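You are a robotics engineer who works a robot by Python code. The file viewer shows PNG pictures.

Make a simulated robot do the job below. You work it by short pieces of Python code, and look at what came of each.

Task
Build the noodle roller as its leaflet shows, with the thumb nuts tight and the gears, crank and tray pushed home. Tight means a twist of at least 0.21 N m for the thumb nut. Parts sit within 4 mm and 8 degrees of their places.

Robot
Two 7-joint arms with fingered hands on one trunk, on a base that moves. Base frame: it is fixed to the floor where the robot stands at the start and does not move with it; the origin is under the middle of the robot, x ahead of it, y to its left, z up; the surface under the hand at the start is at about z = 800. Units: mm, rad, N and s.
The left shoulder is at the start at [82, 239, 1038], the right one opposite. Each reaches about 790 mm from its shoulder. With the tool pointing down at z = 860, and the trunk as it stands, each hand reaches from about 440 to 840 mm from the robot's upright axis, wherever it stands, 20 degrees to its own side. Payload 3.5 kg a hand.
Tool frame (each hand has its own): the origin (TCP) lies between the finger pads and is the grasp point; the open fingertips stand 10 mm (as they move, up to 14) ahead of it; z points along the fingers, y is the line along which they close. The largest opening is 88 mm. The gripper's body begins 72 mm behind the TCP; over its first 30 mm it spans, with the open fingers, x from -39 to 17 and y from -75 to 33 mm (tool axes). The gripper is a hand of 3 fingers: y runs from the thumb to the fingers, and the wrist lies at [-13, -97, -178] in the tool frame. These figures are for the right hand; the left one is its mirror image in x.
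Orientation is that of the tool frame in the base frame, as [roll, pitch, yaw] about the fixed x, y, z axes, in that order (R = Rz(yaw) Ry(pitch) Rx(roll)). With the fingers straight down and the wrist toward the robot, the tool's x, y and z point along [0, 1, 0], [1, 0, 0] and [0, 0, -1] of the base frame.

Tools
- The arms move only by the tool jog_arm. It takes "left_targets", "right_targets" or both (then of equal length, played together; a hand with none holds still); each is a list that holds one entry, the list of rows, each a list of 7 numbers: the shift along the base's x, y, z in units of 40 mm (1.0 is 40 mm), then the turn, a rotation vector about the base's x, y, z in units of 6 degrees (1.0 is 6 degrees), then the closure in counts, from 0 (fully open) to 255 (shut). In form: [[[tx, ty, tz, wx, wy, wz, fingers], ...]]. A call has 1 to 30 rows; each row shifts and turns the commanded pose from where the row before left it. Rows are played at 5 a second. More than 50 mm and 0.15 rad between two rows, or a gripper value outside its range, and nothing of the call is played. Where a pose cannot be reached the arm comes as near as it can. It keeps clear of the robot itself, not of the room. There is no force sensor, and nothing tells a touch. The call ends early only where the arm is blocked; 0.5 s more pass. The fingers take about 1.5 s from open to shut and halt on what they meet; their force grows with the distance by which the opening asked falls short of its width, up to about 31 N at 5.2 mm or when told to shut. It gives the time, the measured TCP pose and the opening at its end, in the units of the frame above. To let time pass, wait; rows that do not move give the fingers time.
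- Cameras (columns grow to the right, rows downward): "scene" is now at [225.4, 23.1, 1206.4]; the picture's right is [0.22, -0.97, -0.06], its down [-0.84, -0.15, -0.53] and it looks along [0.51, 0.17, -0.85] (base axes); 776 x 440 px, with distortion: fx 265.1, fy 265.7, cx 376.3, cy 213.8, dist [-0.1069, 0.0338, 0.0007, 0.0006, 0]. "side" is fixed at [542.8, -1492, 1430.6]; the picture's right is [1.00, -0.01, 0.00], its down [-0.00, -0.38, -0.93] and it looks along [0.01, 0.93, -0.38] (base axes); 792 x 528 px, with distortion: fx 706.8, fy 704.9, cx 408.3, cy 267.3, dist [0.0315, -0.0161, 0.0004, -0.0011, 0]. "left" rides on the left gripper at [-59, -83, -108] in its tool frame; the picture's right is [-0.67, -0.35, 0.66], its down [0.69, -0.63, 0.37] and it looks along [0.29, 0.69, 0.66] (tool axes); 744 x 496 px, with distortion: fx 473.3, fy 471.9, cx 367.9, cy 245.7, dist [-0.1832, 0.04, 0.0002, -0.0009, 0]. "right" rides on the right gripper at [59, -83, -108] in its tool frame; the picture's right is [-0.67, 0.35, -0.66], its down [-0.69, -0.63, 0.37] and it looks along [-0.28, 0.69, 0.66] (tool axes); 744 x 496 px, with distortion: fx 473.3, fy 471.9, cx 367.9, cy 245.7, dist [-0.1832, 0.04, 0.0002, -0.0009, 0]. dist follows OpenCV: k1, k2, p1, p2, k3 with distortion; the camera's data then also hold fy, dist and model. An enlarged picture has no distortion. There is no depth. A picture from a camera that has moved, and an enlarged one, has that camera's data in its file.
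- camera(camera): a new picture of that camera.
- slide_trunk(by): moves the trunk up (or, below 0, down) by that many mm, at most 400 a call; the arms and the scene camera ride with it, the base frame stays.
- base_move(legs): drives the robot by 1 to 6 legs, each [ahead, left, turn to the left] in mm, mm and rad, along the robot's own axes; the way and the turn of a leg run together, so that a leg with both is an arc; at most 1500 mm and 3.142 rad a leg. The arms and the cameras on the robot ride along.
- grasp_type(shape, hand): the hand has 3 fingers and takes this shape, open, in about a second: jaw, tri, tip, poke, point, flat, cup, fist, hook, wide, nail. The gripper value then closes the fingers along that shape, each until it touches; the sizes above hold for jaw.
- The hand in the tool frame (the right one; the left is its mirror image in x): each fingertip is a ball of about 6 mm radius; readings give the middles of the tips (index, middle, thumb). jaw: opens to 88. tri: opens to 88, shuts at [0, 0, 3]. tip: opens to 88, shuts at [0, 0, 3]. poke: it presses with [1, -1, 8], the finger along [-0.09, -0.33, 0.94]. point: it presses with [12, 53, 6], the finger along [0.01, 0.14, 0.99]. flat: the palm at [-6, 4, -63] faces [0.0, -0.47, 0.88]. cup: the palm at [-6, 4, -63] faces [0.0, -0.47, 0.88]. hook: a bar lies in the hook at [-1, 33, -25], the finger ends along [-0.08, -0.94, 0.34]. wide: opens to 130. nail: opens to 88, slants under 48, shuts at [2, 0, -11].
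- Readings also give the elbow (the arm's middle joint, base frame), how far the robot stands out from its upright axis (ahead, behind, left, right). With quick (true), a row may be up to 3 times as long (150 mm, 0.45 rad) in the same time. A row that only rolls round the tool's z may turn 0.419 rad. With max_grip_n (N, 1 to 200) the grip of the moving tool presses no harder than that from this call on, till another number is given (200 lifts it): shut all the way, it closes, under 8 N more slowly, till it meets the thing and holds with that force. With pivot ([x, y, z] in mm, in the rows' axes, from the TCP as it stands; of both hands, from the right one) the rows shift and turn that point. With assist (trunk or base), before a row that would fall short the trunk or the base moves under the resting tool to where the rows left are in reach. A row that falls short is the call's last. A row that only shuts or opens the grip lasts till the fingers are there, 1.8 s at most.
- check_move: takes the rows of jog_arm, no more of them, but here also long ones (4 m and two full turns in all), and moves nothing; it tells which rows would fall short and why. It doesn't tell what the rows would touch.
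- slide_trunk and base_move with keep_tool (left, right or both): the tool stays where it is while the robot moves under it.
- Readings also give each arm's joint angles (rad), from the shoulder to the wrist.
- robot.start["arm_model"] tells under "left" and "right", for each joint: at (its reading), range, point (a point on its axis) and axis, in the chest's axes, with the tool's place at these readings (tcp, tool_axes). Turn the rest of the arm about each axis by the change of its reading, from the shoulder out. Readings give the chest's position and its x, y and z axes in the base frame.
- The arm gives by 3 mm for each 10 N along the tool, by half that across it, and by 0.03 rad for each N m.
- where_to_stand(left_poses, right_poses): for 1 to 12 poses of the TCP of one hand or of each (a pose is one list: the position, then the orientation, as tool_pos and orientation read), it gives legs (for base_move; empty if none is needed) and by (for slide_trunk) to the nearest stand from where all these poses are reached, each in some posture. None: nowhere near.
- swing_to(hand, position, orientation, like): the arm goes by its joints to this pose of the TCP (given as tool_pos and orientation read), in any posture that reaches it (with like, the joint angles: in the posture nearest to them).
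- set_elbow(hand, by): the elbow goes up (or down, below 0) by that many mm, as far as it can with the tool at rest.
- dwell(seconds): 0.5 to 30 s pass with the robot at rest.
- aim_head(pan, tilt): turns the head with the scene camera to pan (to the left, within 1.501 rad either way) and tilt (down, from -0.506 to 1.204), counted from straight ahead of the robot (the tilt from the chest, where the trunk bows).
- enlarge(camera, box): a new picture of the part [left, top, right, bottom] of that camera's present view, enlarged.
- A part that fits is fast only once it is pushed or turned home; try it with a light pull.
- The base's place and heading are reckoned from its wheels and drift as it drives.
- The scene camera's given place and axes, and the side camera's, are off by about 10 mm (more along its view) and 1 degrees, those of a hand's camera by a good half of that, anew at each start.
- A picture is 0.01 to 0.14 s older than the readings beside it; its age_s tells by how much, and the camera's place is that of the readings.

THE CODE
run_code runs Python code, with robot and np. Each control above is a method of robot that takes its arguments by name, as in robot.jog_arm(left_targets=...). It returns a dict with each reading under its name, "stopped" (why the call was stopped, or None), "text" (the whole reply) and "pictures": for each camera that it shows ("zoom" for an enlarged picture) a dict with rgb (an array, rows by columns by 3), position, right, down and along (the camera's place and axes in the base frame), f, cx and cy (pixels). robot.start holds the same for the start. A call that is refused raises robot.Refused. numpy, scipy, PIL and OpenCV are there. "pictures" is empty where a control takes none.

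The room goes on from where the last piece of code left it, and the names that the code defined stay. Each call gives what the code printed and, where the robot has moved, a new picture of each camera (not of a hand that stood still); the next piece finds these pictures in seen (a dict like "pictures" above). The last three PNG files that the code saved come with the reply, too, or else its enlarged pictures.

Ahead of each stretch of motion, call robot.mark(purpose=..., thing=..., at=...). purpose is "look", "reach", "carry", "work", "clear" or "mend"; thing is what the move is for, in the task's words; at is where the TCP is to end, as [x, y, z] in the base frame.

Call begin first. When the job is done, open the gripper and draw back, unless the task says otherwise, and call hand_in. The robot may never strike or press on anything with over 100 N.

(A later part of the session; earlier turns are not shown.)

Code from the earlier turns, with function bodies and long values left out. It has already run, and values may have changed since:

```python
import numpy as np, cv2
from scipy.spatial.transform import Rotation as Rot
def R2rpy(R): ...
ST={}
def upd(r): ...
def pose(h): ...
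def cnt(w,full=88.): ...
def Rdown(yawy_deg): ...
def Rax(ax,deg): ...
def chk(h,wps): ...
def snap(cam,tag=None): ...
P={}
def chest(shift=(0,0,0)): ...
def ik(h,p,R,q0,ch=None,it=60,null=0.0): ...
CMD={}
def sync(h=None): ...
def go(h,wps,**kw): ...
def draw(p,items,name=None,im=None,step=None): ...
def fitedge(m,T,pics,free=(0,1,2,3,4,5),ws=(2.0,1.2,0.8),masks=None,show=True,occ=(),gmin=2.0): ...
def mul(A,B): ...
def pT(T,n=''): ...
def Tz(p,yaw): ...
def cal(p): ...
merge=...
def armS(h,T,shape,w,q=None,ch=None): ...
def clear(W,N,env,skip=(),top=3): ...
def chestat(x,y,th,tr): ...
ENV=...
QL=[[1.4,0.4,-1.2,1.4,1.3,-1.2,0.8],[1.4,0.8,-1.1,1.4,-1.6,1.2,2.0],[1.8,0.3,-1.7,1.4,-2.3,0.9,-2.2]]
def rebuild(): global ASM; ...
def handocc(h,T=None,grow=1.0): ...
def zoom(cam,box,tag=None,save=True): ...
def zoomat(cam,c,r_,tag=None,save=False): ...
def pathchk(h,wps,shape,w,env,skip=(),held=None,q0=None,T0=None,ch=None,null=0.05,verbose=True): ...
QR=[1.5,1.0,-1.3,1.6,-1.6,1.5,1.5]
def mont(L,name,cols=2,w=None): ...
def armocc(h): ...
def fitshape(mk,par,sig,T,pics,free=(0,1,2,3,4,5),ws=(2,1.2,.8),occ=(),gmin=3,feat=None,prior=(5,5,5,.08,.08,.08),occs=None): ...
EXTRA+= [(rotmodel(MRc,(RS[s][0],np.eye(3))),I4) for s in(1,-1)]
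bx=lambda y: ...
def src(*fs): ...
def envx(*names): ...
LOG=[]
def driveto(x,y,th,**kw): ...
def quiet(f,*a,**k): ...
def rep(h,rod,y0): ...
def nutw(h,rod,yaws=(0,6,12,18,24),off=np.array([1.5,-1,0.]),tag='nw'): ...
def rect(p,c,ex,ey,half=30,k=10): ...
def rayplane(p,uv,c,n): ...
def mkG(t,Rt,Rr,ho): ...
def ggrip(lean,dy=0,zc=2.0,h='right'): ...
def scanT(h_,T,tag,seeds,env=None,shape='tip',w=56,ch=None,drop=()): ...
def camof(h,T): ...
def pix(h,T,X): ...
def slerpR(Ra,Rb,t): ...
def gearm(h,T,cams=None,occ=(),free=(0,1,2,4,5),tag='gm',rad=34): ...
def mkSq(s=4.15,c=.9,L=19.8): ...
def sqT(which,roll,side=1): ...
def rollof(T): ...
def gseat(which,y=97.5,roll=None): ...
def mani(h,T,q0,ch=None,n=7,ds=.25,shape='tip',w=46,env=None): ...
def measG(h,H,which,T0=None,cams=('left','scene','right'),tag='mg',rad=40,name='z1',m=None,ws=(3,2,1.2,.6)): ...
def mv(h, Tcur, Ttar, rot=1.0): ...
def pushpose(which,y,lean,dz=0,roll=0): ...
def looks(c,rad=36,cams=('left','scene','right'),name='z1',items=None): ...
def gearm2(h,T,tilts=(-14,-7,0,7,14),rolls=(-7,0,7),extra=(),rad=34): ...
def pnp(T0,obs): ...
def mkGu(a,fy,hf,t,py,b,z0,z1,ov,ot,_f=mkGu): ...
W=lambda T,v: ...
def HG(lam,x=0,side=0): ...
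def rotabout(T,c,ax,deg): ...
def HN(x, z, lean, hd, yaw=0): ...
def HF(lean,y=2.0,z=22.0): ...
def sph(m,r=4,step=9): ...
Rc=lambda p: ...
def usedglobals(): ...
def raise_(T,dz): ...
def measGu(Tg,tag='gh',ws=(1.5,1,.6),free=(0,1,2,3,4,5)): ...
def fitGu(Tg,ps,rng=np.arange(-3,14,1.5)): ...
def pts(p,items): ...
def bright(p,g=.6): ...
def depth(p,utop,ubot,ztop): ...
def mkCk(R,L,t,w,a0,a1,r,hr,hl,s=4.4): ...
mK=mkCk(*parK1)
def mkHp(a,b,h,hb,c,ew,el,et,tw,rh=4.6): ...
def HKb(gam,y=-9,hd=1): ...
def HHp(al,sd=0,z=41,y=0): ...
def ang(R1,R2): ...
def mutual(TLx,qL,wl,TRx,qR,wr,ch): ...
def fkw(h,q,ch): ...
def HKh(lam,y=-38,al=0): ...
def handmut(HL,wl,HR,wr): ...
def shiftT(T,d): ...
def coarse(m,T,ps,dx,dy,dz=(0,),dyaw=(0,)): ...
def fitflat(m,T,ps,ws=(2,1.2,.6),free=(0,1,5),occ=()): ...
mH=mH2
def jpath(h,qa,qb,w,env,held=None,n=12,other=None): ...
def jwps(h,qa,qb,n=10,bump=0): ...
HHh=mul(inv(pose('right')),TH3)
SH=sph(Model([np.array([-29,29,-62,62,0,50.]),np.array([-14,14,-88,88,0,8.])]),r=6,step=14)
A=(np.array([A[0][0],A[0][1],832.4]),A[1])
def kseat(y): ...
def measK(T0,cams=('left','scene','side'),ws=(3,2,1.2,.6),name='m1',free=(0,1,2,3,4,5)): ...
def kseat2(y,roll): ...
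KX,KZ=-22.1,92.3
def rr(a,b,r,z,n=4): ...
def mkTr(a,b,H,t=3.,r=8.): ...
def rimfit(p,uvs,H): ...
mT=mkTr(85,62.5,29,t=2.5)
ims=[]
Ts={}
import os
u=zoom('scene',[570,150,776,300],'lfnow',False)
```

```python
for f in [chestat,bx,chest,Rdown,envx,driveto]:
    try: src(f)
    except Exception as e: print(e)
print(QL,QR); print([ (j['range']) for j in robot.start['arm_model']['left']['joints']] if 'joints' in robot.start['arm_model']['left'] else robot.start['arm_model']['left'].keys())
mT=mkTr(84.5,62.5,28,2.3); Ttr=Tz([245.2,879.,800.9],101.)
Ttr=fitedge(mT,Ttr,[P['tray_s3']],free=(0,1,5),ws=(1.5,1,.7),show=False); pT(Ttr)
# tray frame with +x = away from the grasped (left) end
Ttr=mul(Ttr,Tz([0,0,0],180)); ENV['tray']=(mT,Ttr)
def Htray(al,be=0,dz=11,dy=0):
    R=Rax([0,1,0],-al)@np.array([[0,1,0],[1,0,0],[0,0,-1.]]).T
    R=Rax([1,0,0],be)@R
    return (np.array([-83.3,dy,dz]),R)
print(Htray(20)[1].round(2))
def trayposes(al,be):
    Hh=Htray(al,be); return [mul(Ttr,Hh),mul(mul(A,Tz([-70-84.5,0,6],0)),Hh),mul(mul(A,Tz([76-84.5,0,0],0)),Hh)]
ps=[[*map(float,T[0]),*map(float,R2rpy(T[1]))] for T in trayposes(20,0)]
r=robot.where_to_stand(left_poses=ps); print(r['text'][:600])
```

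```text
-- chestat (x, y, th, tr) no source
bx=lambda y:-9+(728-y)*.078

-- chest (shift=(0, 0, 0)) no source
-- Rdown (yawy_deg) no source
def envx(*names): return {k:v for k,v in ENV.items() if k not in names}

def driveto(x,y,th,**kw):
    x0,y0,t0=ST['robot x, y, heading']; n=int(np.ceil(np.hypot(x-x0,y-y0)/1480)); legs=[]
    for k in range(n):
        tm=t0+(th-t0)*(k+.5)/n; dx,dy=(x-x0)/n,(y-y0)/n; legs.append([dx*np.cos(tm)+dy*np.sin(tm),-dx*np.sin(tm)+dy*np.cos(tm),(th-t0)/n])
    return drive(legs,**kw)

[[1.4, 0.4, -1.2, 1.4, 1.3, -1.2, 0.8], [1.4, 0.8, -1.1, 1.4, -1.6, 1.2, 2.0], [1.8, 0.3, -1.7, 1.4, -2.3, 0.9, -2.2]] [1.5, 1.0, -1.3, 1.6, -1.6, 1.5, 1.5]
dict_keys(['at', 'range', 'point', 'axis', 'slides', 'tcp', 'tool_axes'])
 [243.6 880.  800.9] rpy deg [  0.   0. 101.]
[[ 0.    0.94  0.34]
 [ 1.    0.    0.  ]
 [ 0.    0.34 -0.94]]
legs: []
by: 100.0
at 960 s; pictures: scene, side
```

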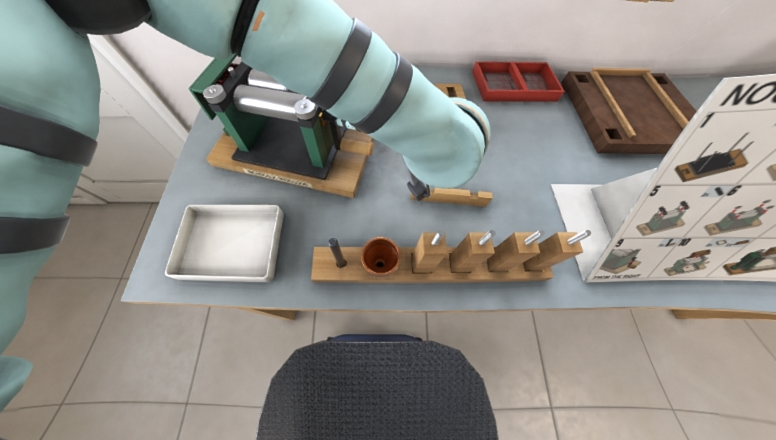

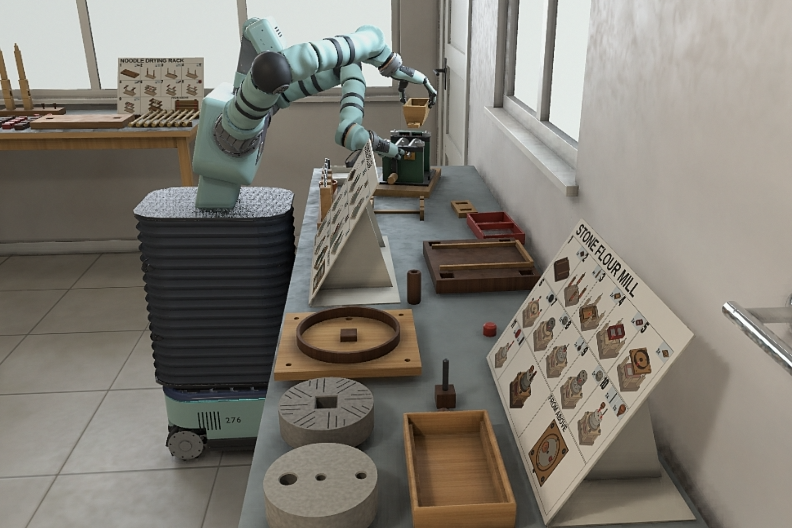

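```python
print(robot.start['arm_model']['left']['range'])
ch0=chest(); print(ch0, chestat(*ST['robot x, y, heading'],16))
def chat(back,left,up):
    x,y,th=ST['robot x, y, heading']; d=np.array([-back*np.cos(th)-left*np.sin(th),-back*np.sin(th)+left*np.cos(th),up]); return chest(shift=d)
envT=envx('tray')
seeds=QL+[[1.2,1.2,-1.2,2.0,1.0,-1.0,0.5],[0.5,1.2,-1.5,2.2,0,1.,0],[2.25,.37,-1.88,1.8,1.95,-2.31,1.96]]
for al in (20,):
  for back_,up in [(0,100),(0,200),(100,100),(150,0),(200,0),(150,100)]:
    c=chat(back_,0,up); print('al',al,'back',back_,'up',up)
    for tag,T in zip(['grasp','pre','end'],trayposes(al,0)):
        res=[]
        for q0 in seeds:
            q,e,m,el=ik('left',T[0],T[1],np.array(q0),c,it=80,null=.1)
            if e<1: res.append((round(m,2),tuple(q.round(1)),tuple(el.round())))
        print('   ',tag,[ (a,list(map(float,b))) for a,b,_ in sorted(set(res),reverse=True)[:4]])
```

```text
[[-1.15192, 2.96706], [-0.40143, 2.56563], [-2.56563, 2.56563], [0.03491, 2.51327], [-2.86234, 2.86234], [-2.86234, 2.86234], [-3.00197, 3.00197]]
(array([  -6.7,  575.5, 1058.3]), array([[ 0.948, -0.189,  0.255],
       [ 0.183,  0.982,  0.046],
       [-0.259,  0.003,  0.966]])) (array([  -6.992,  579.057, 1055.067]), array([[ 0.948, -0.187,  0.259],
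       [ 0.18 ,  0.982,  0.049],
       [-0.264,  0.   ,  0.965]]))
al 20 back 0 up 100
    grasp [(np.float64(0.77), [0.3, 1.5, -0.7, 1.7, -0.8, 1.2, 0.8]), (np.float64(0.75), [1.1, 1.6, -1.7, 1.8, -0.4, 1.1, 0.5]), (np.float64(0.75), [0.8, 1.6, -1.3, 1.8, -0.5, 1.1, 0.6]), (np.float64(0.33), [0.0, 1.0, 0.0, 1.7, 2.5, -1.7, -1.1])]
    pre []
    end [(np.float64(0.24), [0.6, 1.1, -0.9, 2.3, 0.3, -1.1, 1.6]), (np.float64(0.24), [0.5, 1.1, -0.8, 2.3, 0.3, -1.1, 1.5]), (np.float64(0.22), [1.0, 1.3, -1.3, 2.3, 0.2, -1.2, 1.9]), (np.float64(0.2), [1.2, 1.3, -1.6, 2.3, 2.7, 1.2, -1.7])]
al 20 back 0 up 200
    grasp [(np.float64(1.07), [0.4, 1.3, -0.8, 1.4, -1.0, 1.2, 0.7]), (np.float64(1.06), [0.6, 1.4, -1.3, 1.5, -0.6, 1.1, 0.5]), (np.float64(1.05), [0.7, 1.4, -1.4, 1.5, -0.5, 1.1, 0.5]), (np.float64(0.46), [0.1, 0.9, -0.1, 1.4, 2.4, -1.7, -1.3])]
    pre [(np.float64(0.21), [0.1, 1.1, -0.9, 2.3, -0.4, -1.0, 1.8]), (np.float64(0.21), [-0.1, 1.1, -0.8, 2.3, -0.4, -0.9, 1.6]), (np.float64(0.2), [0.5, 1.3, -1.4, 2.3, -0.4, -1.2, 2.2]), (np.float64(0.2), [0.3, 1.2, -1.2, 2.3, 2.1, 1.1, -1.7])]
    end [(np.float64(0.52), [0.5, 0.9, -0.9, 2.0, -0.0, -0.9, 1.5]), (np.float64(0.52), [0.4, 0.9, -0.8, 2.0, 0.0, -0.9, 1.4]), (np.float64(0.51), [0.8, 1.1, -1.3, 2.0, -0.1, -1.0, 2.0]), (np.float64(0.4), [0.9, 1.1, -1.5, 2.0, 2.5, 1.1, -1.6])]
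al 20 back 100 up 100
    grasp [(np.float64(1.13), [0.7, 1.3, -0.8, 1.4, -1.0, 1.4, 0.9]), (np.float64(1.12), [1.0, 1.4, -1.3, 1.4, -0.7, 1.3, 0.7]), (np.float64(0.88), [1.2, 1.4, -1.7, 1.4, -0.5, 1.2, 0.6]), (np.float64(0.35), [0.4, 0.9, -0.1, 1.4, 2.5, -1.9, -1.0])]
    pre [(np.float64(0.12), [0.3, 1.2, -0.7, 2.4, 0.3, -1.1, 1.5]), (np.float64(0.11), [0.4, 1.3, -0.8, 2.4, 0.2, -1.1, 1.6]), (np.float64(0.1), [0.9, 1.4, -1.4, 2.4, 0.1, -1.1, 2.0]), (np.float64(0.09), [1.1, 1.5, -1.6, 2.4, 2.6, 1.1, -1.6])]
    end [(np.float64(0.58), [0.8, 1.0, -0.8, 1.9, 0.5, -1.0, 1.3]), (np.float64(0.58), [0.8, 1.0, -0.9, 1.9, 0.5, -1.0, 1.4]), (np.float64(0.57), [1.1, 1.2, -1.3, 1.9, 0.3, -0.9, 1.7]), (np.float64(0.03), [1.6, 1.1, -1.9, 1.9, 2.8, 0.9, -1.3])]
al 20 back 150 up 0
    grasp [(np.float64(1.17), [0.9, 1.4, -0.9, 1.3, -1.0, 1.5, 1.0]), (np.float64(1.11), [1.2, 1.5, -1.3, 1.4, -0.8, 1.5, 0.9]), (np.float64(0.22), [0.7, 1.0, -0.1, 1.3, 2.6, -2.0, -0.7]), (np.float64(0.21), [0.7, 1.0, -0.1, 1.3, 2.6, -2.0, -0.7])]
    pre [(np.float64(0.09), [0.7, 1.5, -0.7, 2.4, 0.7, -1.1, 1.6]), (np.float64(0.09), [0.7, 1.4, -0.7, 2.4, 0.7, -1.1, 1.5]), (np.float64(0.07), [1.3, 1.6, -1.3, 2.4, 0.5, -1.0, 1.8])]
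    end [(np.float64(0.63), [1.1, 1.1, -0.9, 1.9, 0.8, -1.0, 1.3]), (np.float64(0.63), [1.1, 1.1, -0.9, 1.9, 0.8, -1.0, 1.3]), (np.float64(0.62), [1.4, 1.2, -1.3, 1.9, 0.7, -0.9, 1.5])]
al 20 back 200 up 0
    grasp [(np.float64(1.03), [1.3, 1.3, -1.3, 1.1, -0.9, 1.6, 0.8]), (np.float64(1.02), [1.1, 1.2, -1.0, 1.1, -1.1, 1.7, 0.9]), (np.float64(0.3), [1.7, 1.2, -2.1, 1.1, -2.6, -1.6, -1.7]), (np.float64(0.26), [0.9, 0.9, -0.1, 1.0, 2.6, -2.1, -0.7])]
    pre [(np.float64(0.27), [0.9, 1.4, -0.8, 2.2, 0.8, -1.1, 1.4]), (np.float64(0.27), [0.9, 1.4, -0.8, 2.2, 0.8, -1.1, 1.4]), (np.float64(0.25), [1.3, 1.5, -1.3, 2.3, 0.6, -0.9, 1.7])]
    end [(np.float64(0.86), [1.4, 1.1, -1.3, 1.7, 0.8, -0.8, 1.4]), (np.float64(0.86), [1.2, 1.0, -0.9, 1.6, 0.9, -0.9, 1.1]), (np.float64(0.86), [1.2, 1.0, -0.9, 1.6, 0.9, -0.9, 1.1]), (np.float64(0.11), [1.5, 1.1, -1.5, 1.7, -2.8, 0.7, -2.1])]
al 20 back 150 up 100
    grasp [(np.float64(1.11), [1.1, 1.3, -1.4, 1.1, -0.7, 1.4, 0.7]), (np.float64(1.1), [0.9, 1.2, -0.9, 1.1, -1.1, 1.5, 0.8]), (np.float64(0.89), [1.3, 1.3, -1.7, 1.1, -0.5, 1.4, 0.6]), (np.float64(0.39), [0.6, 0.8, -0.1, 1.1, 2.5, -2.0, -1.0])]
    pre [(np.float64(0.26), [0.6, 1.2, -0.8, 2.3, 0.3, -1.0, 1.5]), (np.float64(0.26), [0.5, 1.2, -0.7, 2.3, 0.4, -1.0, 1.5]), (np.float64(0.25), [1.0, 1.4, -1.3, 2.3, 0.2, -1.0, 1.9]), (np.float64(0.19), [1.3, 1.4, -1.7, 2.3, 2.7, 1.0, -1.5])]
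    end [(np.float64(0.79), [0.9, 1.0, -0.9, 1.7, 0.5, -0.9, 1.3]), (np.float64(0.79), [0.9, 0.9, -0.8, 1.7, 0.5, -0.9, 1.2]), (np.float64(0.78), [1.2, 1.1, -1.3, 1.7, 0.4, -0.8, 1.6])]
at 960 s; pictures: none, as the robot has not moved
```

```python
print(type(LOG),len(LOG)); print(str(LOG[-1])[:400])
for tr in (-100,0,16,100,200,300): 
    c=chestat(0,0,0,tr); print(tr,c[0].round(1),c[1][:,2].round(3))
print([k for k in robot.start if 'pic' not in k][:40])
print(robot.start['text'][:1800])
```

```text
<class 'list'> 6
('free', {'position': array([ 522.1,  791.7, 1104.7]), 'right': array([0.037, 0.752, 0.658]), 'down': array([ 0.89 ,  0.275, -0.364]), 'along': array([-0.455,  0.599, -0.659]), 'f': 473.3, 'cx': 367.9, 'cy': 245.7, 'fy': 471.9, 'dist': array([-0.183,  0.04 ,  0.   , -0.001,  0.   ]), 'model': 'radial', 'age_s': 0.086, 'rgb': array([[[169, 166, 161],
        [168, 166, 161],
        [169, 167, 161]
-100 [ 91.4   0.  931.6] [0.408 0.    0.913]
0 [  57.    0. 1038.] [0.284 0.    0.959]
16 [  50.6    0.  1055.1] [0.264 0.    0.965]
100 [  17.     0.  1144.7] [0.155 0.    0.988]
200 [ -10.5    0.  1249.9] [0.064 0.    0.998]
300 [ -25.5    0.  1353.8] [0.015 0.    1.   ]
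['stopped', 'text', 'time_s', 'left_tool_pos', 'left_orientation', 'left_width', 'left_shape', 'left_fingertips', 'left_joint angles', 'left_elbow', 'right_tool_pos', 'right_orientation', 'right_width', 'right_shape', 'right_fingertips', 'right_joint angles', 'right_elbow', 'trunk travel left (down, up)', 'robot x, y, heading', 'stands out', 'chest position', 'chest axes', 'head pan, tilt', 'arm_model']
time_s: 0.0
left_tool_pos: [304.1, 447.6, 1066.3]
left_orientation: [-3.141, 0.001, 1.567]
left_width: 87.8
left_shape: jaw
left_fingertips: [[-5.2, 48.4, 1.3], [9.6, 50.5, 3.2], [-0.2, -50.5, 1.5]]
left_joint angles: [-0.775, 1.347, 1.82, 2.169, 2.513, -1.955, 0.974]
left_elbow: [-6.7, 526.8, 1064.4]
right_tool_pos: [465.9, 2.4, 1010.3]
right_orientation: [-3.14, 0.003, 1.57]
right_width: 87.5
right_shape: jaw
right_fingertips: [[4.9, 48.9, 2.3], [-8.9, 50.1, 2.6], [0.2, -49.5, 0.4]]
right_joint angles: [2.372, 0.843, -1.464, 2.028, -2.213, 1.778, -1.977]
right_elbow: [360.5, -296.2, 1224.5]
trunk travel left (down, up): [-125.0, 330.0]
robot x, y, heading: [1.0, -1.7, 0.003]
stands out: [532.0, 238.0, 597.0, 352.0]
chest position: [58.0, 2.0, 1038.2]
chest axes: [[0.9587, -0.0004, -0.2845], [0.0, 1.0, -0.0015], [0.2845, 0.0014, 0.9587]]
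head pan, tilt: [0.227, 0.731]
at 960 s; pictures: none, as the robot has not moved
```

```python
print(ST['trunk travel left (down, up)'])
b0=ST['robot x, y, heading']
def chat(back,left,tr):
    x,y,th=b0; c=chestat(x-back*np.cos(th)-left*np.sin(th),y-back*np.sin(th)+left*np.cos(th),th,tr); return c
Tleft=Ttr; Tright=mul(Ttr,Tz([0,0,0],180))
def interp(T0,T1,n):
    return [(T0[0]+(T1[0]-T0[0])*s,slerpR(T0[1],T1[1],s)) for s in np.linspace(0,1,n+1)[1:]]
def traypath(T0,al,be):
    Hh=Htray(al,be); up=(T0[0]+[0,0,45],T0[1]); pre=mul(A,Tz([-100-84.5,0,14],0)); end=mul(A,Tz([76-84.5,0,0],0))
    return [mul(T,Hh) for T in [T0]+interp(T0,up,2)+interp(up,pre,14)+interp(pre,end,8)]
def simpath(Ts_,q0,c,env,w=2):
    q=np.array(q0,float); out=[]
    for i,T in enumerate(Ts_):
        q,e,m,el=ik('left',T[0],T[1],q,c,it=80 if i==0 else 20,null=.1 if i==0 else .05); W_,N_=armS('left',T,'jaw',w,q,c); cl=clear(W_,N_,env,(),1)[0]; out.append((e,m,cl,q.copy(),el))
    return out
seeds=[[1.4,.4,-1.2,1.4,1.3,-1.2,.8],[0.9,1.4,-0.9,1.3,-1.0,1.5,1.0],[0.7,1.0,-0.1,1.3,2.6,-2.0,-0.7],[2.25,.37,-1.88,1.8,1.95,-2.31,1.96],[1.7,1.2,-2.1,1.1,-2.6,-1.6,-1.7]]
envT={k:v for k,v in ENV.items() if k in('asm','table','posts','spindle','gears')}
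for nm,T0 in [('L',Tleft),('R',Tright)]:
  for back_,tr in [(0,220),(0,310),(150,120)]:
    c=chat(back_,0,tr)
    for q0 in seeds:
        o=simpath(traypath(T0,20,0),q0,c,envT)
        if o[0][0]>1: continue
        dq=max(np.abs(o[i+1][3]-o[i][3]).max() for i in range(len(o)-1))
        print(nm,back_,tr,'e%.0f m%.2f dq%.2f'%(max(x[0] for x in o),min(x[1] for x in o),dq),min(x[2] for x in o if x[2][1]!='table' or 1),o[0][3].round(1),o[16][3].round(1),o[-1][3].round(1))
```

```text
[-142.0, 313.0]
L 0 220 e0 m0.34 dq0.16 (0.9, 'table', 'ttip') [ 0.2  0.7 -0.2  1.1  2.3 -1.8 -1.3] [-0.5 -0.   0.   2.2  0.8 -0.9 -0.4] [ 0.1  0.  -0.   1.7  0.5 -0.8 -0.1]
L 0 220 e0 m0.32 dq0.16 (0.9, 'table', 'ttip') [ 0.5  1.1 -1.1  1.1 -1.   1.3  0.6] [-0.2  1.  -0.7  2.2 -0.2 -0.8  1.4] [ 0.4  0.7 -0.8  1.7  0.1 -0.7  1.2]
L 0 220 e0 m0.32 dq0.16 (0.9, 'table', 'ttip') [ 0.2  0.6  0.   1.1  2.2 -2.  -1.2] [-0.5 -0.1  0.1  2.2  0.8 -0.9 -0.5] [ 0.1  0.  -0.   1.7  0.5 -0.9 -0.1]
L 0 220 e0 m0.33 dq0.14 (0.9, 'table', 'ttip') [ 0.6  1.1 -1.3  1.1 -0.7  1.3  0.5] [-0.3  0.8 -0.5  2.2 -0.  -0.7  1. ] [ 0.2  0.6 -0.6  1.7  0.2 -0.7  0.9]
L 0 220 e105 m0.02 dq0.50 (0.9, 'table', 'ttip') [ 1.   1.1 -2.1  1.1 -2.5 -1.2 -2.3] [-0.4  0.5 -0.3  2.2 -2.8  0.7 -3. ] [ 0.1  0.4 -0.4  1.7 -2.8  0.8 -3. ]
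L 150 120 e0 m0.34 dq0.16 (0.9, 'table', 'ttip') [ 0.7  0.7 -0.1  0.8  2.4 -2.1 -1. ] [ 0.1  0.2  0.   2.2  0.7 -1.3  0.3] [ 0.6  0.3 -0.1  1.5  0.6 -1.1  0.3]
L 150 120 e0 m0.30 dq0.30 (0.9, 'table', 'ttip') [ 0.9  1.  -1.1  0.8 -1.1  1.6  0.7] [ 1.1  1.4 -1.6  2.2  0.1 -1.   2.1] [ 1.2  0.9 -1.5  1.5  0.4 -0.6  1.7]
L 150 120 e0 m0.34 dq0.16 (0.9, 'table', 'ttip') [ 0.7  0.7  0.   0.8  2.3 -2.2 -1. ] [ 0.1  0.2  0.   2.2  0.7 -1.3  0.3] [ 0.6  0.2 -0.1  1.5  0.6 -1.1  0.3]
L 150 120 e0 m0.31 dq0.20 (0.9, 'table', 'ttip') [ 1.2  1.  -1.7  0.8 -0.6  1.6  0.6] [ 0.6  1.3 -1.   2.2  0.3 -1.   1.7] [ 1.   0.9 -1.1  1.5  0.5 -0.7  1.3]
L 150 120 e83 m0.02 dq0.51 (0.9, 'table', 'ttip') [ 1.3  1.  -2.1  0.8 -2.4 -1.6 -1.8] [ 0.2  0.9 -0.4  2.2 -2.8  1.1 -2.7] [ 0.9  0.8 -0.9  1.5 -2.8  0.8 -2.4]
R 0 310 e4 m0.02 dq0.20 (-36.1, 'spindle', 'wrist') [ 0.4 -0.4 -0.   0.6 -0.6 -2.   2.9] [-0.   0.9 -1.   1.8 -0.6 -0.7  1.8] [ 0.4  0.6 -1.   1.3 -0.4 -0.5  1.6]
R 0 310 e4 m0.02 dq0.20 (-36.1, 'spindle', 'wrist') [ 0.4 -0.4 -0.   0.6 -0.6 -2.   2.9] [-0.   0.9 -1.   1.8 -0.6 -0.7  1.8] [ 0.4  0.6 -1.   1.3 -0.4 -0.5  1.6]
at 960 s; pictures: none, as the robot has not moved
```

```python
ex_=A[1][:,0]; ey=A[1][:,1]
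qL=np.array(ST['left_joint angles']); qR=np.array(ST['right_joint angles'])
TL1=(CMD['left'][0]-ey*30,CMD['left'][1]); TR1=CMD['right']
def mut(TL,qL,TR,qR,c,wl=8,wr=53):
    WL,NL=armS('left',TL,'jaw',wl,qL,c); WR,NR=armS('right',TR,'jaw',wr,qR,c); Tp=mul(TR,HHh); WH=np.c_[SH[:,:3]@Tp[1].T+Tp[0],SH[:,3]]; WR=np.r_[WR,WH]; NR=np.r_[NR,['hopper']*len(WH)]
    d=np.linalg.norm(WL[:,None,:3]-WR[None,:,:3],axis=2)-WL[:,None,3]-WR[None,:,3]; i,j=np.unravel_index(d.argmin(),d.shape); return round(d.min()),str(NL[i]),str(NR[j])
for keep in (True,False):
    a,b=qL.copy(),qR.copy(); c0=chat(0,0,16)
    for tr in (16,60,100,140,180,220,240):
        c=chat(0,0,tr); dz=c[0][2]-c0[0][2]; TL=(TL1[0]+[0,0,dz],TL1[1]); TR=TR1 if keep else (TR1[0]+[0,0,dz],TR1[1])
        a,e,m,el=ik('left',*TL,a,c,it=30,null=.03); b,e2,m2,el2=ik('right',*TR,b,c,it=30,null=.03)
        print(keep,tr,TL[0].round(),'L e%.0f m%.2f'%(e,m),a.round(1),'R e%.0f m%.2f'%(e2,m2),b.round(1),mut(TL,a,TR,b,c))
W_,N_=armS('left',(np.zeros(3),np.eye(3)),'jaw',2)
for n,w in zip(N_,W_): 
    if w[2]>-75: print(n,w.round(1),end='; ')
```

```text
True 16 [445. 693. 924.] L e0 m0.60 [ 2.3  0.3 -1.9  1.7  2.  -2.3  1.9] R e0 m0.40 [ 2.6  1.5 -1.9  1.8 -1.8  1.2 -2.3] (155, 'ring', 'hopper')
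True 60 [445. 693. 971.] L e0 m0.65 [ 2.2  0.3 -1.9  1.6  1.9 -2.2  1.8] R e0 m0.61 [ 2.4  1.5 -1.8  1.9 -1.9  1.1 -2.2] (132, 'palm', 'hopper')
True 100 [ 445.  693. 1013.] L e0 m0.65 [ 2.2  0.2 -1.9  1.6  1.9 -2.2  1.8] R e0 m0.64 [ 2.2  1.5 -1.8  1.9 -2.   1.  -2.1] (116, 'palm', 'hopper')
True 140 [ 445.  693. 1056.] L e0 m0.63 [ 2.1  0.2 -1.9  1.5  1.8 -2.1  1.7] R e0 m0.66 [ 2.   1.4 -1.8  1.8 -2.   0.9 -1.9] (111, 'palm', 'hopper')
True 180 [ 445.  693. 1098.] L e0 m0.62 [ 2.   0.2 -1.9  1.5  1.8 -2.1  1.7] R e0 m0.67 [ 1.9  1.3 -1.8  1.8 -2.1  0.8 -1.8] (88, 'wrist', 'cam')
True 220 [ 445.  693. 1139.] L e0 m0.61 [ 2.   0.2 -1.9  1.5  1.8 -2.1  1.6] R e0 m0.60 [ 1.8  1.3 -1.8  1.8 -2.3  0.8 -1.7] (71, 'wrist', 'cam')
True 240 [ 445.  693. 1160.] L e0 m0.61 [ 2.   0.2 -1.9  1.4  1.8 -2.1  1.6] R e0 m0.54 [ 1.7  1.3 -1.8  1.8 -2.3  0.8 -1.7] (67, 'wrist', 'cam')
False 16 [445. 693. 924.] L e0 m0.60 [ 2.3  0.3 -1.9  1.7  2.  -2.3  1.9] R e0 m0.40 [ 2.6  1.5 -1.9  1.8 -1.8  1.2 -2.3] (155, 'ring', 'hopper')
False 60 [445. 693. 971.] L e0 m0.65 [ 2.2  0.3 -1.9  1.6  1.9 -2.2  1.8] R e0 m0.54 [ 2.4  1.5 -1.8  1.8 -1.8  1.2 -2.3] (155, 'ring', 'hopper')
False 100 [ 445.  693. 1013.] L e0 m0.65 [ 2.2  0.2 -1.9  1.6  1.9 -2.2  1.8] R e0 m0.65 [ 2.3  1.4 -1.7  1.7 -1.8  1.2 -2.3] (155, 'ring', 'hopper')
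False 140 [ 445.  693. 1056.] L e0 m0.63 [ 2.1  0.2 -1.9  1.5  1.8 -2.1  1.7] R e0 m0.68 [ 2.2  1.4 -1.7  1.6 -1.8  1.2 -2.3] (155, 'ring', 'hopper')
False 180 [ 445.  693. 1098.] L e0 m0.62 [ 2.   0.2 -1.9  1.5  1.8 -2.1  1.7] R e0 m0.66 [ 2.2  1.3 -1.7  1.6 -1.8  1.2 -2.3] (155, 'ring', 'hopper')
False 220 [ 445.  693. 1139.] L e0 m0.61 [ 2.   0.2 -1.9  1.5  1.8 -2.1  1.6] R e0 m0.65 [ 2.1  1.3 -1.7  1.6 -1.8  1.2 -2.4] (155, 'ring', 'hopper')
False 240 [ 445.  693. 1160.] L e0 m0.61 [ 2.   0.2 -1.9  1.4  1.8 -2.1  1.6] R e0 m0.64 [ 2.1  1.3 -1.7  1.6 -1.8  1.2 -2.4] (155, 'ring', 'hopper')
itip [-4.5  6.5  2.5  6.3]; itip [-4.5  8.5 -0.3  6.5]; itip [-4.5 10.5 -3.   6.6]; itip [-4.5 12.5 -5.8  6.8]; itip [-4.5 14.5 -8.6  7. ]; index [-4.5 14.5 -8.6  7. ]; index [ -4.5  16.1 -11.9   7.2]; index [ -4.6  17.7 -15.2   7.3]; index [ -4.6  19.2 -18.5   7.5]; index [ -4.6  20.8 -21.9   7.7]; index [ -4.7  22.4 -25.2   7.8]; index [ -4.7  24.  -28.5   8. ]; index [ -4.7  24.  -28.5   8. ]; index [ -4.8  23.8 -32.9   8.1]; index [ -5.   23.6 -37.3   8.2]; index [ -5.1  23.3 -41.7   8.3]; index [ -5.3  23.1 -46.1   8.4]; index [ -5.4  22.9 -50.4   8.6]; index [ -5.6  22.7 -54.8   8.7]; index [ -5.7  22.4 -59.2   8.8]; index [ -5.9  22.2 -63.6   8.9]; index [ -6.  22. -68.   9.]; mtip [9.  6.5 3.  6.3]; mtip [9.  9.4 1.2 6.4]; mtip [ 9.  12.3 -0.6  6.6]; mtip [ 9.  15.2 -2.4  6.7]; mtip [ 9.  18.1 -4.2  6.9]; mtip [ 9. 21. -6.  7.]; middle [ 9. 21. -6.  7.]; middle [ 9.1 23.4 -9.1  7.1]; middle [  9.3  25.9 -12.3   7.3]; middle [  9.4  28.3 -15.4   7.4]; middle [  9.6  30.7 -18.6   7.6]; middle [  9.7  33.1 -21.7   7.7]; middle [  9.9  35.6 -24.9   7.9]; middle [ 10.  38. -28.   8.]; middle [ 10.  38. -28.   8.]; middle [ 10.2  36.8 -32.2   8.1]; middle [ 10.4  35.6 -36.4   8.2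]; middle [ 10.6  34.4 -40.6   8.3]; middle [ 10.8  33.2 -44.8   8.4]; middle [ 11.   32.  -49.    8.5]; middle [ 11.2  30.8 -53.2   8.6]; middle [ 11.4  29.6 -57.4   8.7]; middle [ 11.6  28.4 -61.6   8.8]; middle [ 11.8  27.2 -65.8   8.9]; middle [ 12.  26. -70.   9.]; ttip [ 0.  -6.5  1.7  6.3]; ttip [ 0.  -7.7 -1.4  6.6]; ttip [ 0.  -8.8 -4.4  6.9]; ttip [  0.  -10.   -7.5   7.2]; ttip [  0.  -11.2 -10.6   7.4]; ttip [  0.  -12.3 -13.6   7.7]; ttip [  0.  -13.5 -16.7   8. ]; thumb [  0.  -13.5 -16.7   8. ]; thumb [  0.  -15.2 -20.7   8.3]; thumb [  0.  -16.9 -24.8   8.6]; thumb [  0.  -18.5 -28.8   8.9]; thumb [  0.  -20.2 -32.9   9.1]; thumb [  0.  -21.9 -36.9   9.4]; thumb [  0.  -23.6 -41.    9.7]; thumb [  0.  -25.2 -45.   10. ]; thumb [  0.  -25.2 -45.   10. ]; thumb [  0.  -24.8 -50.   11.2]; thumb [  0.  -24.3 -55.   12.5]; thumb [  0.  -23.8 -60.   13.8]; thumb [  0.  -23.3 -65.   15. ]; thumb [  0.  -23.3 -65.   15. ]; thumb [  0.  -22.9 -72.7  14.7];
at 960 s; pictures: none, as the robot has not moved
```

```python
robot.mark(purpose='clear',thing='crank',at=[float(x) for x in CMD['left'][0]-ey*32+[0,0,235]])
r=go('left',[dict(d=-ey*10,v=5),dict(d=-ey*22,v=11)])
Tk15,pics=measK(kseat(-89.5),cams=('left','side'),free=(0,1,2,4))
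```

```text
left p [444.4 693.5 925. ] y [ 0.992 -0.104 -0.07 ] z [ 0.065  0.904 -0.422] w 8.4 q [ 2.28  0.29 -1.88  1.72  2.01 -2.31  1.96] elb [ 287.  782. 1180.]
t 961.3 base [-56.7, 569.7, 0.188] chest [-7.6, 577.4, 1056.9]
   left meas-cmd [-0.8  2.9  1.2] [0.22 0.21 0.11]
  edges: ['mkleft n314 in0.50', 'mkside n176 in0.58']
  crank rel. shaft [  0.79 -88.42  -1.28] rot [-0.2  3.3  0. ]
at 961 s; pictures: scene, left, side, m1.png
```

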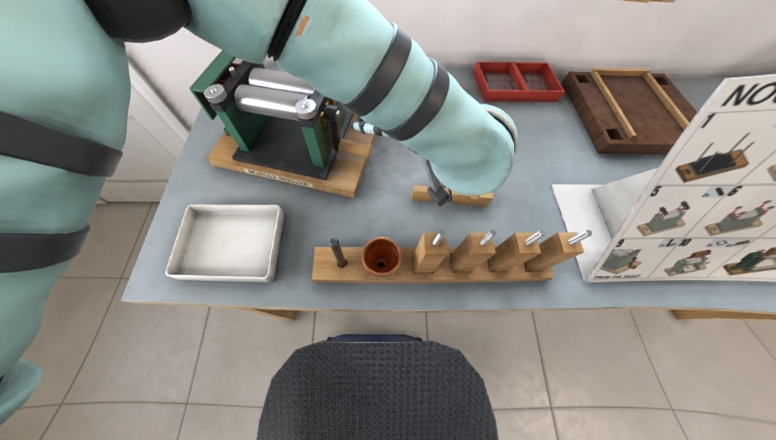

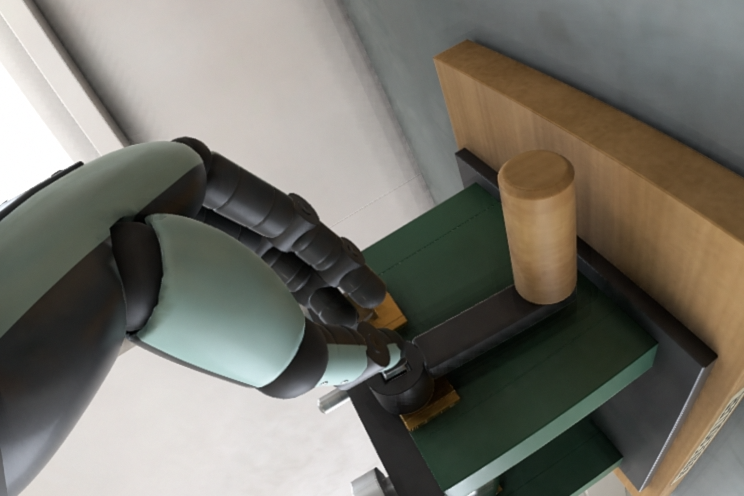

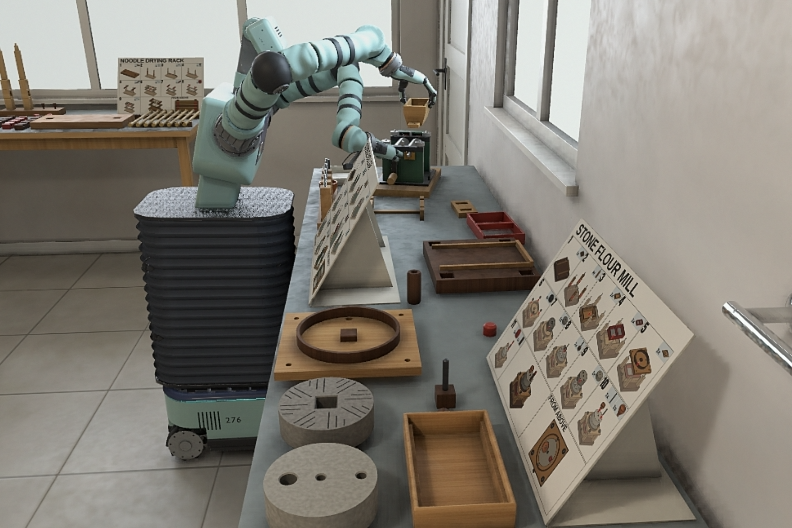

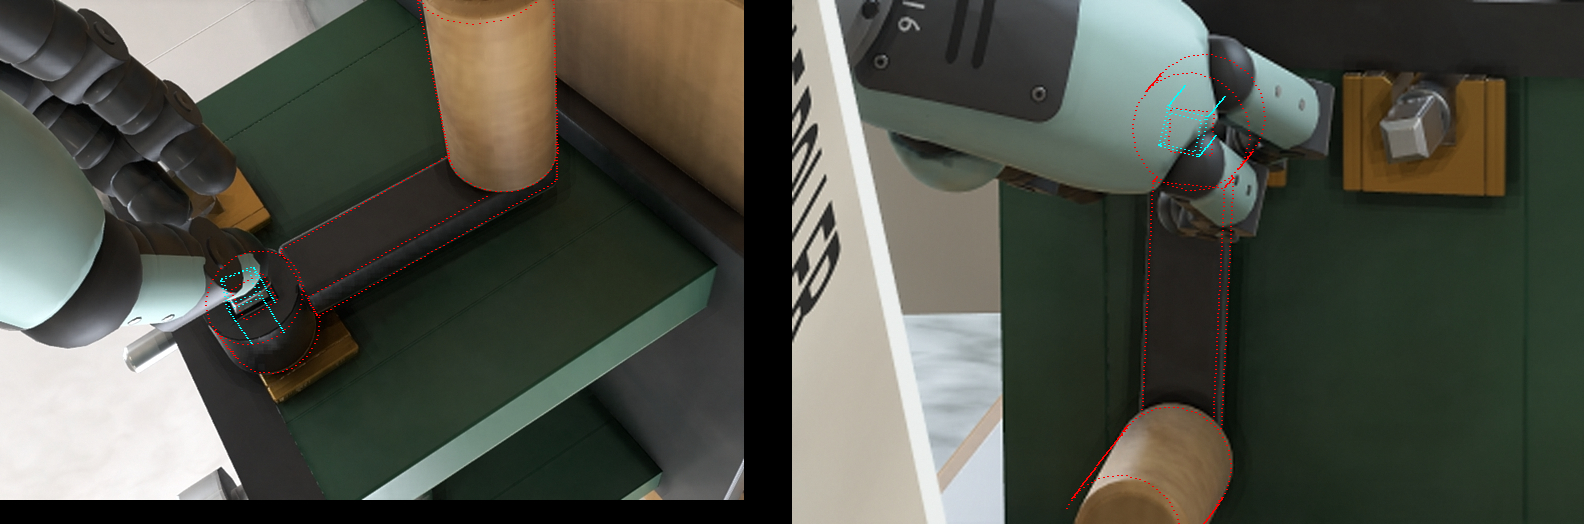

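```python
z=zoomat('scene',W(A,[-22,-98,80]),40,'kchk'); z2=zoomat('left',W(A,[-22,-103,92]),22,'kchk2'); mont([z,z2],'m1')
print(EXTRA.keys() if isinstance(EXTRA,dict) else len(EXTRA)); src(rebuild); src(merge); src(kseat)
```

```text
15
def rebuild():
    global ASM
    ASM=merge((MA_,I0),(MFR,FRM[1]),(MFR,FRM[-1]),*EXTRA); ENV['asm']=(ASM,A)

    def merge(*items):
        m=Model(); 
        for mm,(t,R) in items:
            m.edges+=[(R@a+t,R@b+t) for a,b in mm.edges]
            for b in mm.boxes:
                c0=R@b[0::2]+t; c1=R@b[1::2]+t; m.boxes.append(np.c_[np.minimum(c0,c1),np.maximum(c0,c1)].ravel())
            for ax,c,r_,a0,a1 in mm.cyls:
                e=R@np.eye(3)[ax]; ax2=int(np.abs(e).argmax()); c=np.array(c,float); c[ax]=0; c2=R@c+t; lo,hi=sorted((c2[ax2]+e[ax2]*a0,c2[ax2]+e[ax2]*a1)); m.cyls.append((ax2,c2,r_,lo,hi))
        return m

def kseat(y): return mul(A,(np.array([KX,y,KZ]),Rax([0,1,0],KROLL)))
at 961 s; pictures: m1.png
```

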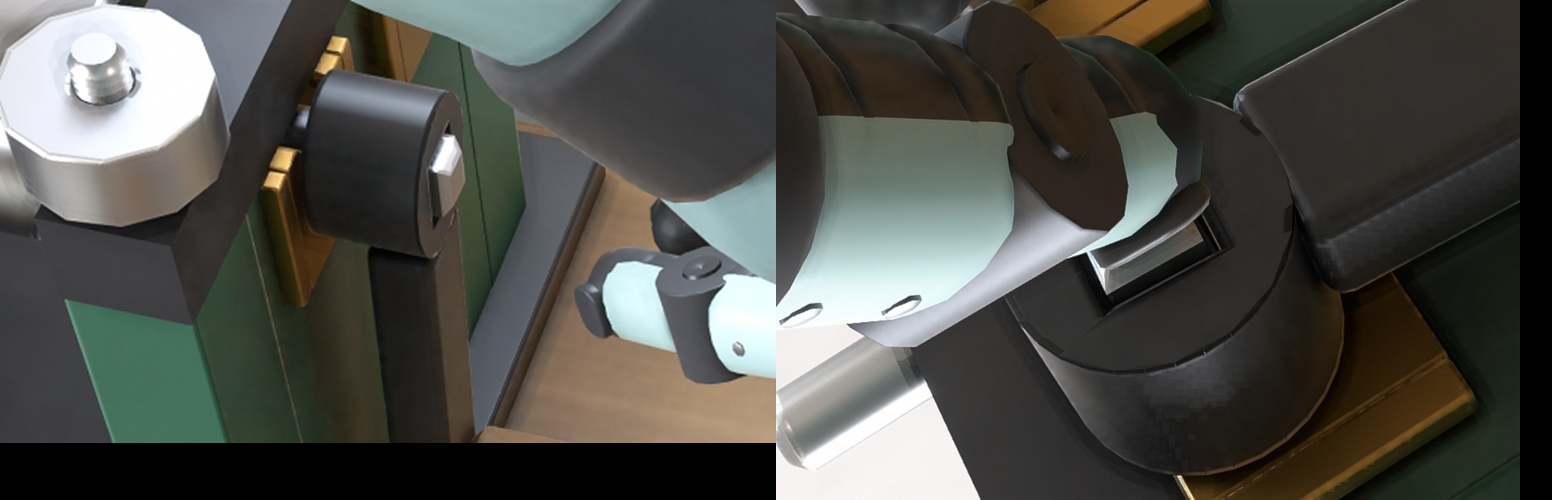

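```python
EXTRA.append((mK,(np.array([KX,-89.,KZ]),np.eye(3)))); rebuild()
cL0=CMD['left']; cR0=CMD['right']; mL0=pose('left'); mR0=pose('right')
r=robot.slide_trunk(by=225,keep_tool='right'); upd(r); print(r['stopped'])
print(ST['chest position'],ST['chest axes'],ST['trunk travel left (down, up)'])
for h,c,m in (('left',cL0,mL0),('right',cR0,mR0)):
    p=pose(h); print(h,p[0]-m[0],np.degrees(Rot.from_matrix(p[1]@m[1].T).as_rotvec()).round(2),ST[h+'_joint angles'],ST[h+'_width'])
```

```text
None
[-77.0, 562.0, 1293.2] [[0.9817, 0.1891, -0.0243], [-0.1891, 0.982, 0.0015], [0.0242, 0.0031, 0.9997]] [-367.0, 88.0]
left [  1.2  -0.6 221.4] [-0.27 -0.36  0.04] [2.105, 0.108, -2.094, 1.422, 1.815, -1.831, 1.592] 7.7
right [ 0.3 -0.2 -1.8] [0. 0. 0.] [1.861, 1.208, -2.068, 1.789, -2.311, 0.6, -1.494] 51.0
at 965 s; pictures: scene, left, side
```

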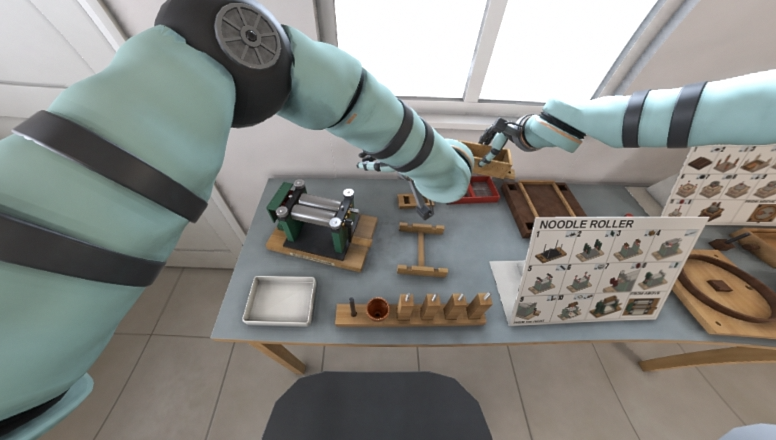

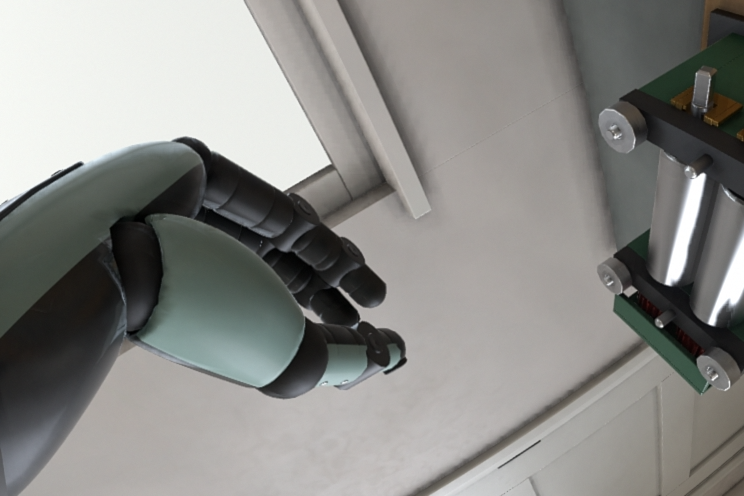

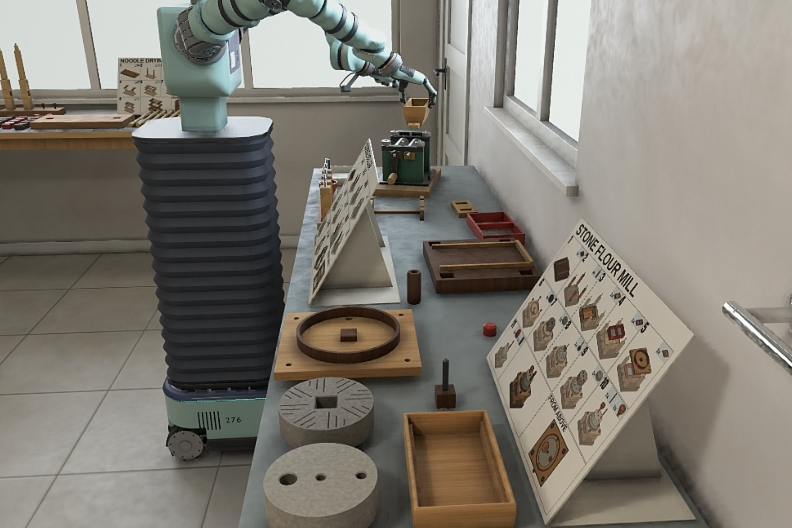

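```python
sync('left'); sync('right')
rp=snap('right','r1'); mont([draw(P['r0'],[(mH,mul(mR0,HHh))]),draw(rp,[(mH,mul(pose('right'),HHh))])],'m1')
ch=chest(); print(ch[0],chat(0,0,241)[0])
al=17
Hg=Htray(al,0,dz=17.5)
Tg=mul(Tleft,Hg); Tpre=(Tg[0]+[0,0,48],Tg[1]); pT(Tg)
qL=np.array(ST['left_joint angles'])
wps=[dict(p=Tpre[0]+[25,-25,70],R=slerpR(CMD['left'][1],Tg[1],.85)),dict(p=Tpre[0],R=Tg[1])]
q,_=pathchk('left',wps,'jaw',30,ENV)
up=mul((Tleft[0]+[0,0,45],Tleft[1]),Hg); pre=mul(mul(A,Tz([-100-84.5,0,14],0)),Hg); end=mul(mul(A,Tz([76-84.5,0,0],0)),Hg)
allw=wps+[dict(p=T[0],R=T[1]) for T in (Tg,up,pre,end)]
pathchk('left',allw,'jaw',3,envx('tray'))
print(quiet(chk,'left',allw)['text'][:900])
```

```text
[ -77.   562.  1293.2] [ -73.057  566.488 1292.539]
 [227.7 961.8 818.4] rpy deg [163.   0.  11.]
  wp 0 [253. 937. 936.] (82.2, 'asm', 'itip')  m 0.25 e 0 [ 1.45  1.34 -2.31  1.75  0.19  0.58  0.43] [  52. 1079. 1341.]
  wp 1 [228. 962. 866.] (29.3, 'tray', 'ttip')  m 0.29 e 0 [ 1.09  1.15 -2.12  1.27 -0.12  1.14  0.29] [  69. 1069. 1254.]
  wp 0 [253. 937. 936.] (90.9, 'asm', 'itip')  m 0.25 e 0 [ 1.45  1.34 -2.31  1.75  0.19  0.58  0.43] [  52. 1079. 1341.]
  wp 1 [228. 962. 866.] (55.6, 'table', 'ttip')  m 0.29 e 0 [ 1.09  1.15 -2.12  1.27 -0.12  1.14  0.29] [  69. 1069. 1254.]
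  wp 2 [228. 962. 818.] (7.6, 'table', 'ttip')  m 0.48 e 0 [ 0.93  1.03 -2.    1.06 -0.18  1.2   0.27] [  70. 1054. 1204.]
  wp 3 [228. 962. 863.] (22.6, 'table', 'ttip')  m 0.57 e 0 [ 1.01  1.17 -1.98  1.26 -0.24  1.14  0.37] [  57. 1073. 1244.]
  wp 4 [208. 852. 864.] (52.6, 'table', 'ttip')  m 0.39 e 0 [-0.4   0.54 -0.32  2.12  0.3  -0.69  0.46] [-215.  924. 1047.]
  wp 5 [384. 841. 850.] (10.4, 'asm', 'mtip')  m 0.42 e 0 [ 0.14  0.39 -0.39  1.62  0.38 -0.76  0.48] [ -41.  917. 1016.]
every row is in reach
left fingertips at the last pose, as now bent (base frame): [[394.0, 835.0, 851.0], [394.0, 849.0, 851.0], [374.0, 841.0, 845.0]]
at 965 s; pictures: scene, side, m1.png
```

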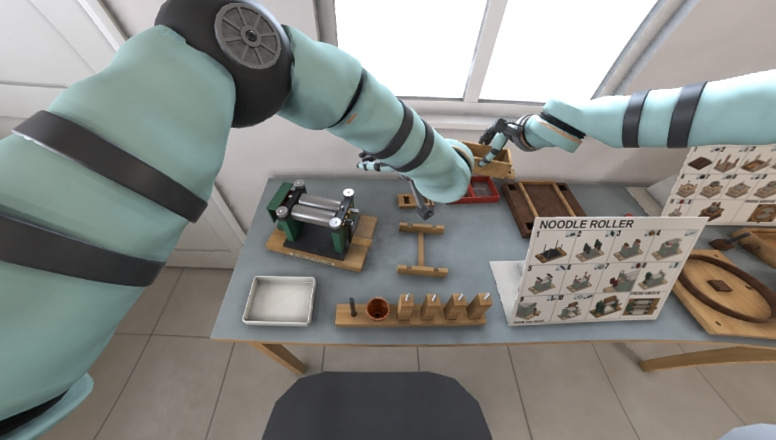

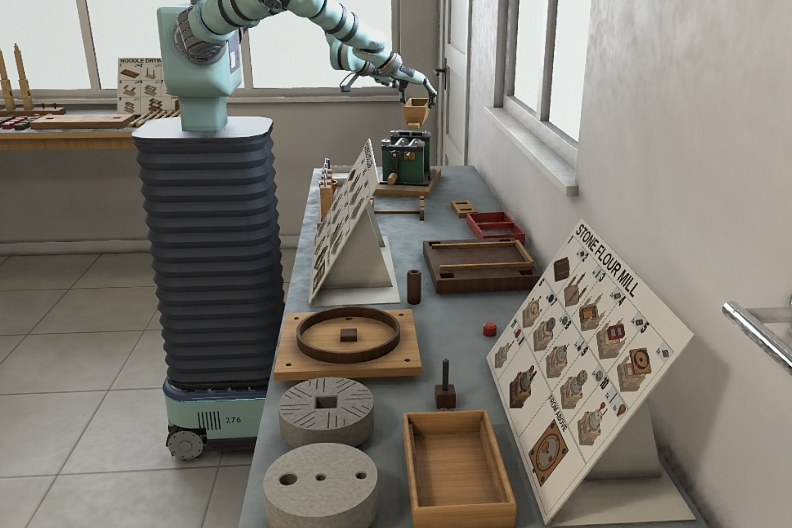

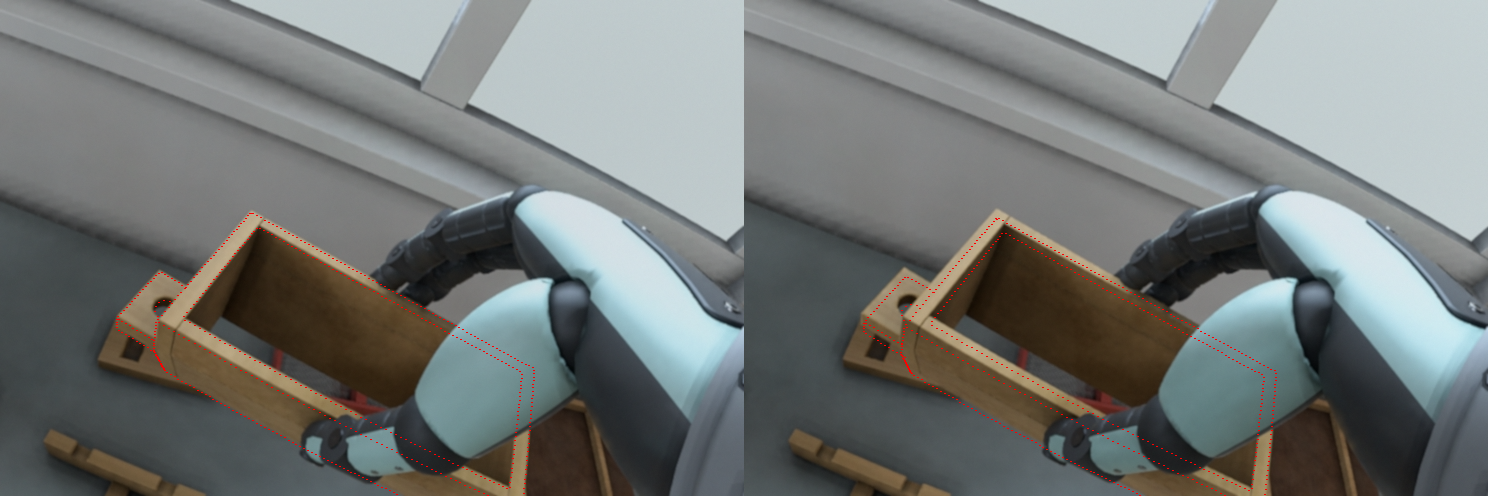

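```python
robot.mark(purpose='reach',thing='tray',at=[float(x) for x in Tg[0]])
wps=[dict(p=Tpre[0]+[22,-22,62],R=slerpR(CMD['left'][1],Tg[1],.87),g=cnt(34),v=32,w=.13),dict(p=Tpre[0]+[4,-4,18],R=slerpR(CMD['left'][1],Tg[1],.98),v=26,w=.11),dict(p=Tpre[0],R=Tg[1],v=12,w=.05)]
r=go('left',wps)
ho=handocc('left'); ao=[armocc('left'),armocc('right')]
pl=cal(snap('left','tr_l0')); ps=zoomat('scene',Tleft[0]+[0,0,10],100,'tr_s0')
mont([draw(pl,[(mT,Tleft)]),draw(ps,[(mT,Tleft)])],'m1')
```

```text
left p [226.  960.  867.6] y [ 0.184 -0.938  0.294] z [ 0.055 -0.289 -0.956] w 33.7 q [ 1.04  1.18 -2.02  1.3  -0.2   1.11  0.36] elb [  57. 1078. 1252.]
t 969.3 base [-56.7, 569.6, 0.188] chest [-79.5, 564.3, 1296.4]
   left meas-cmd [-1.7 -1.8  1.2] [-0.12  0.04  0.05]
at 969 s; pictures: scene, left, side, m1.png
```

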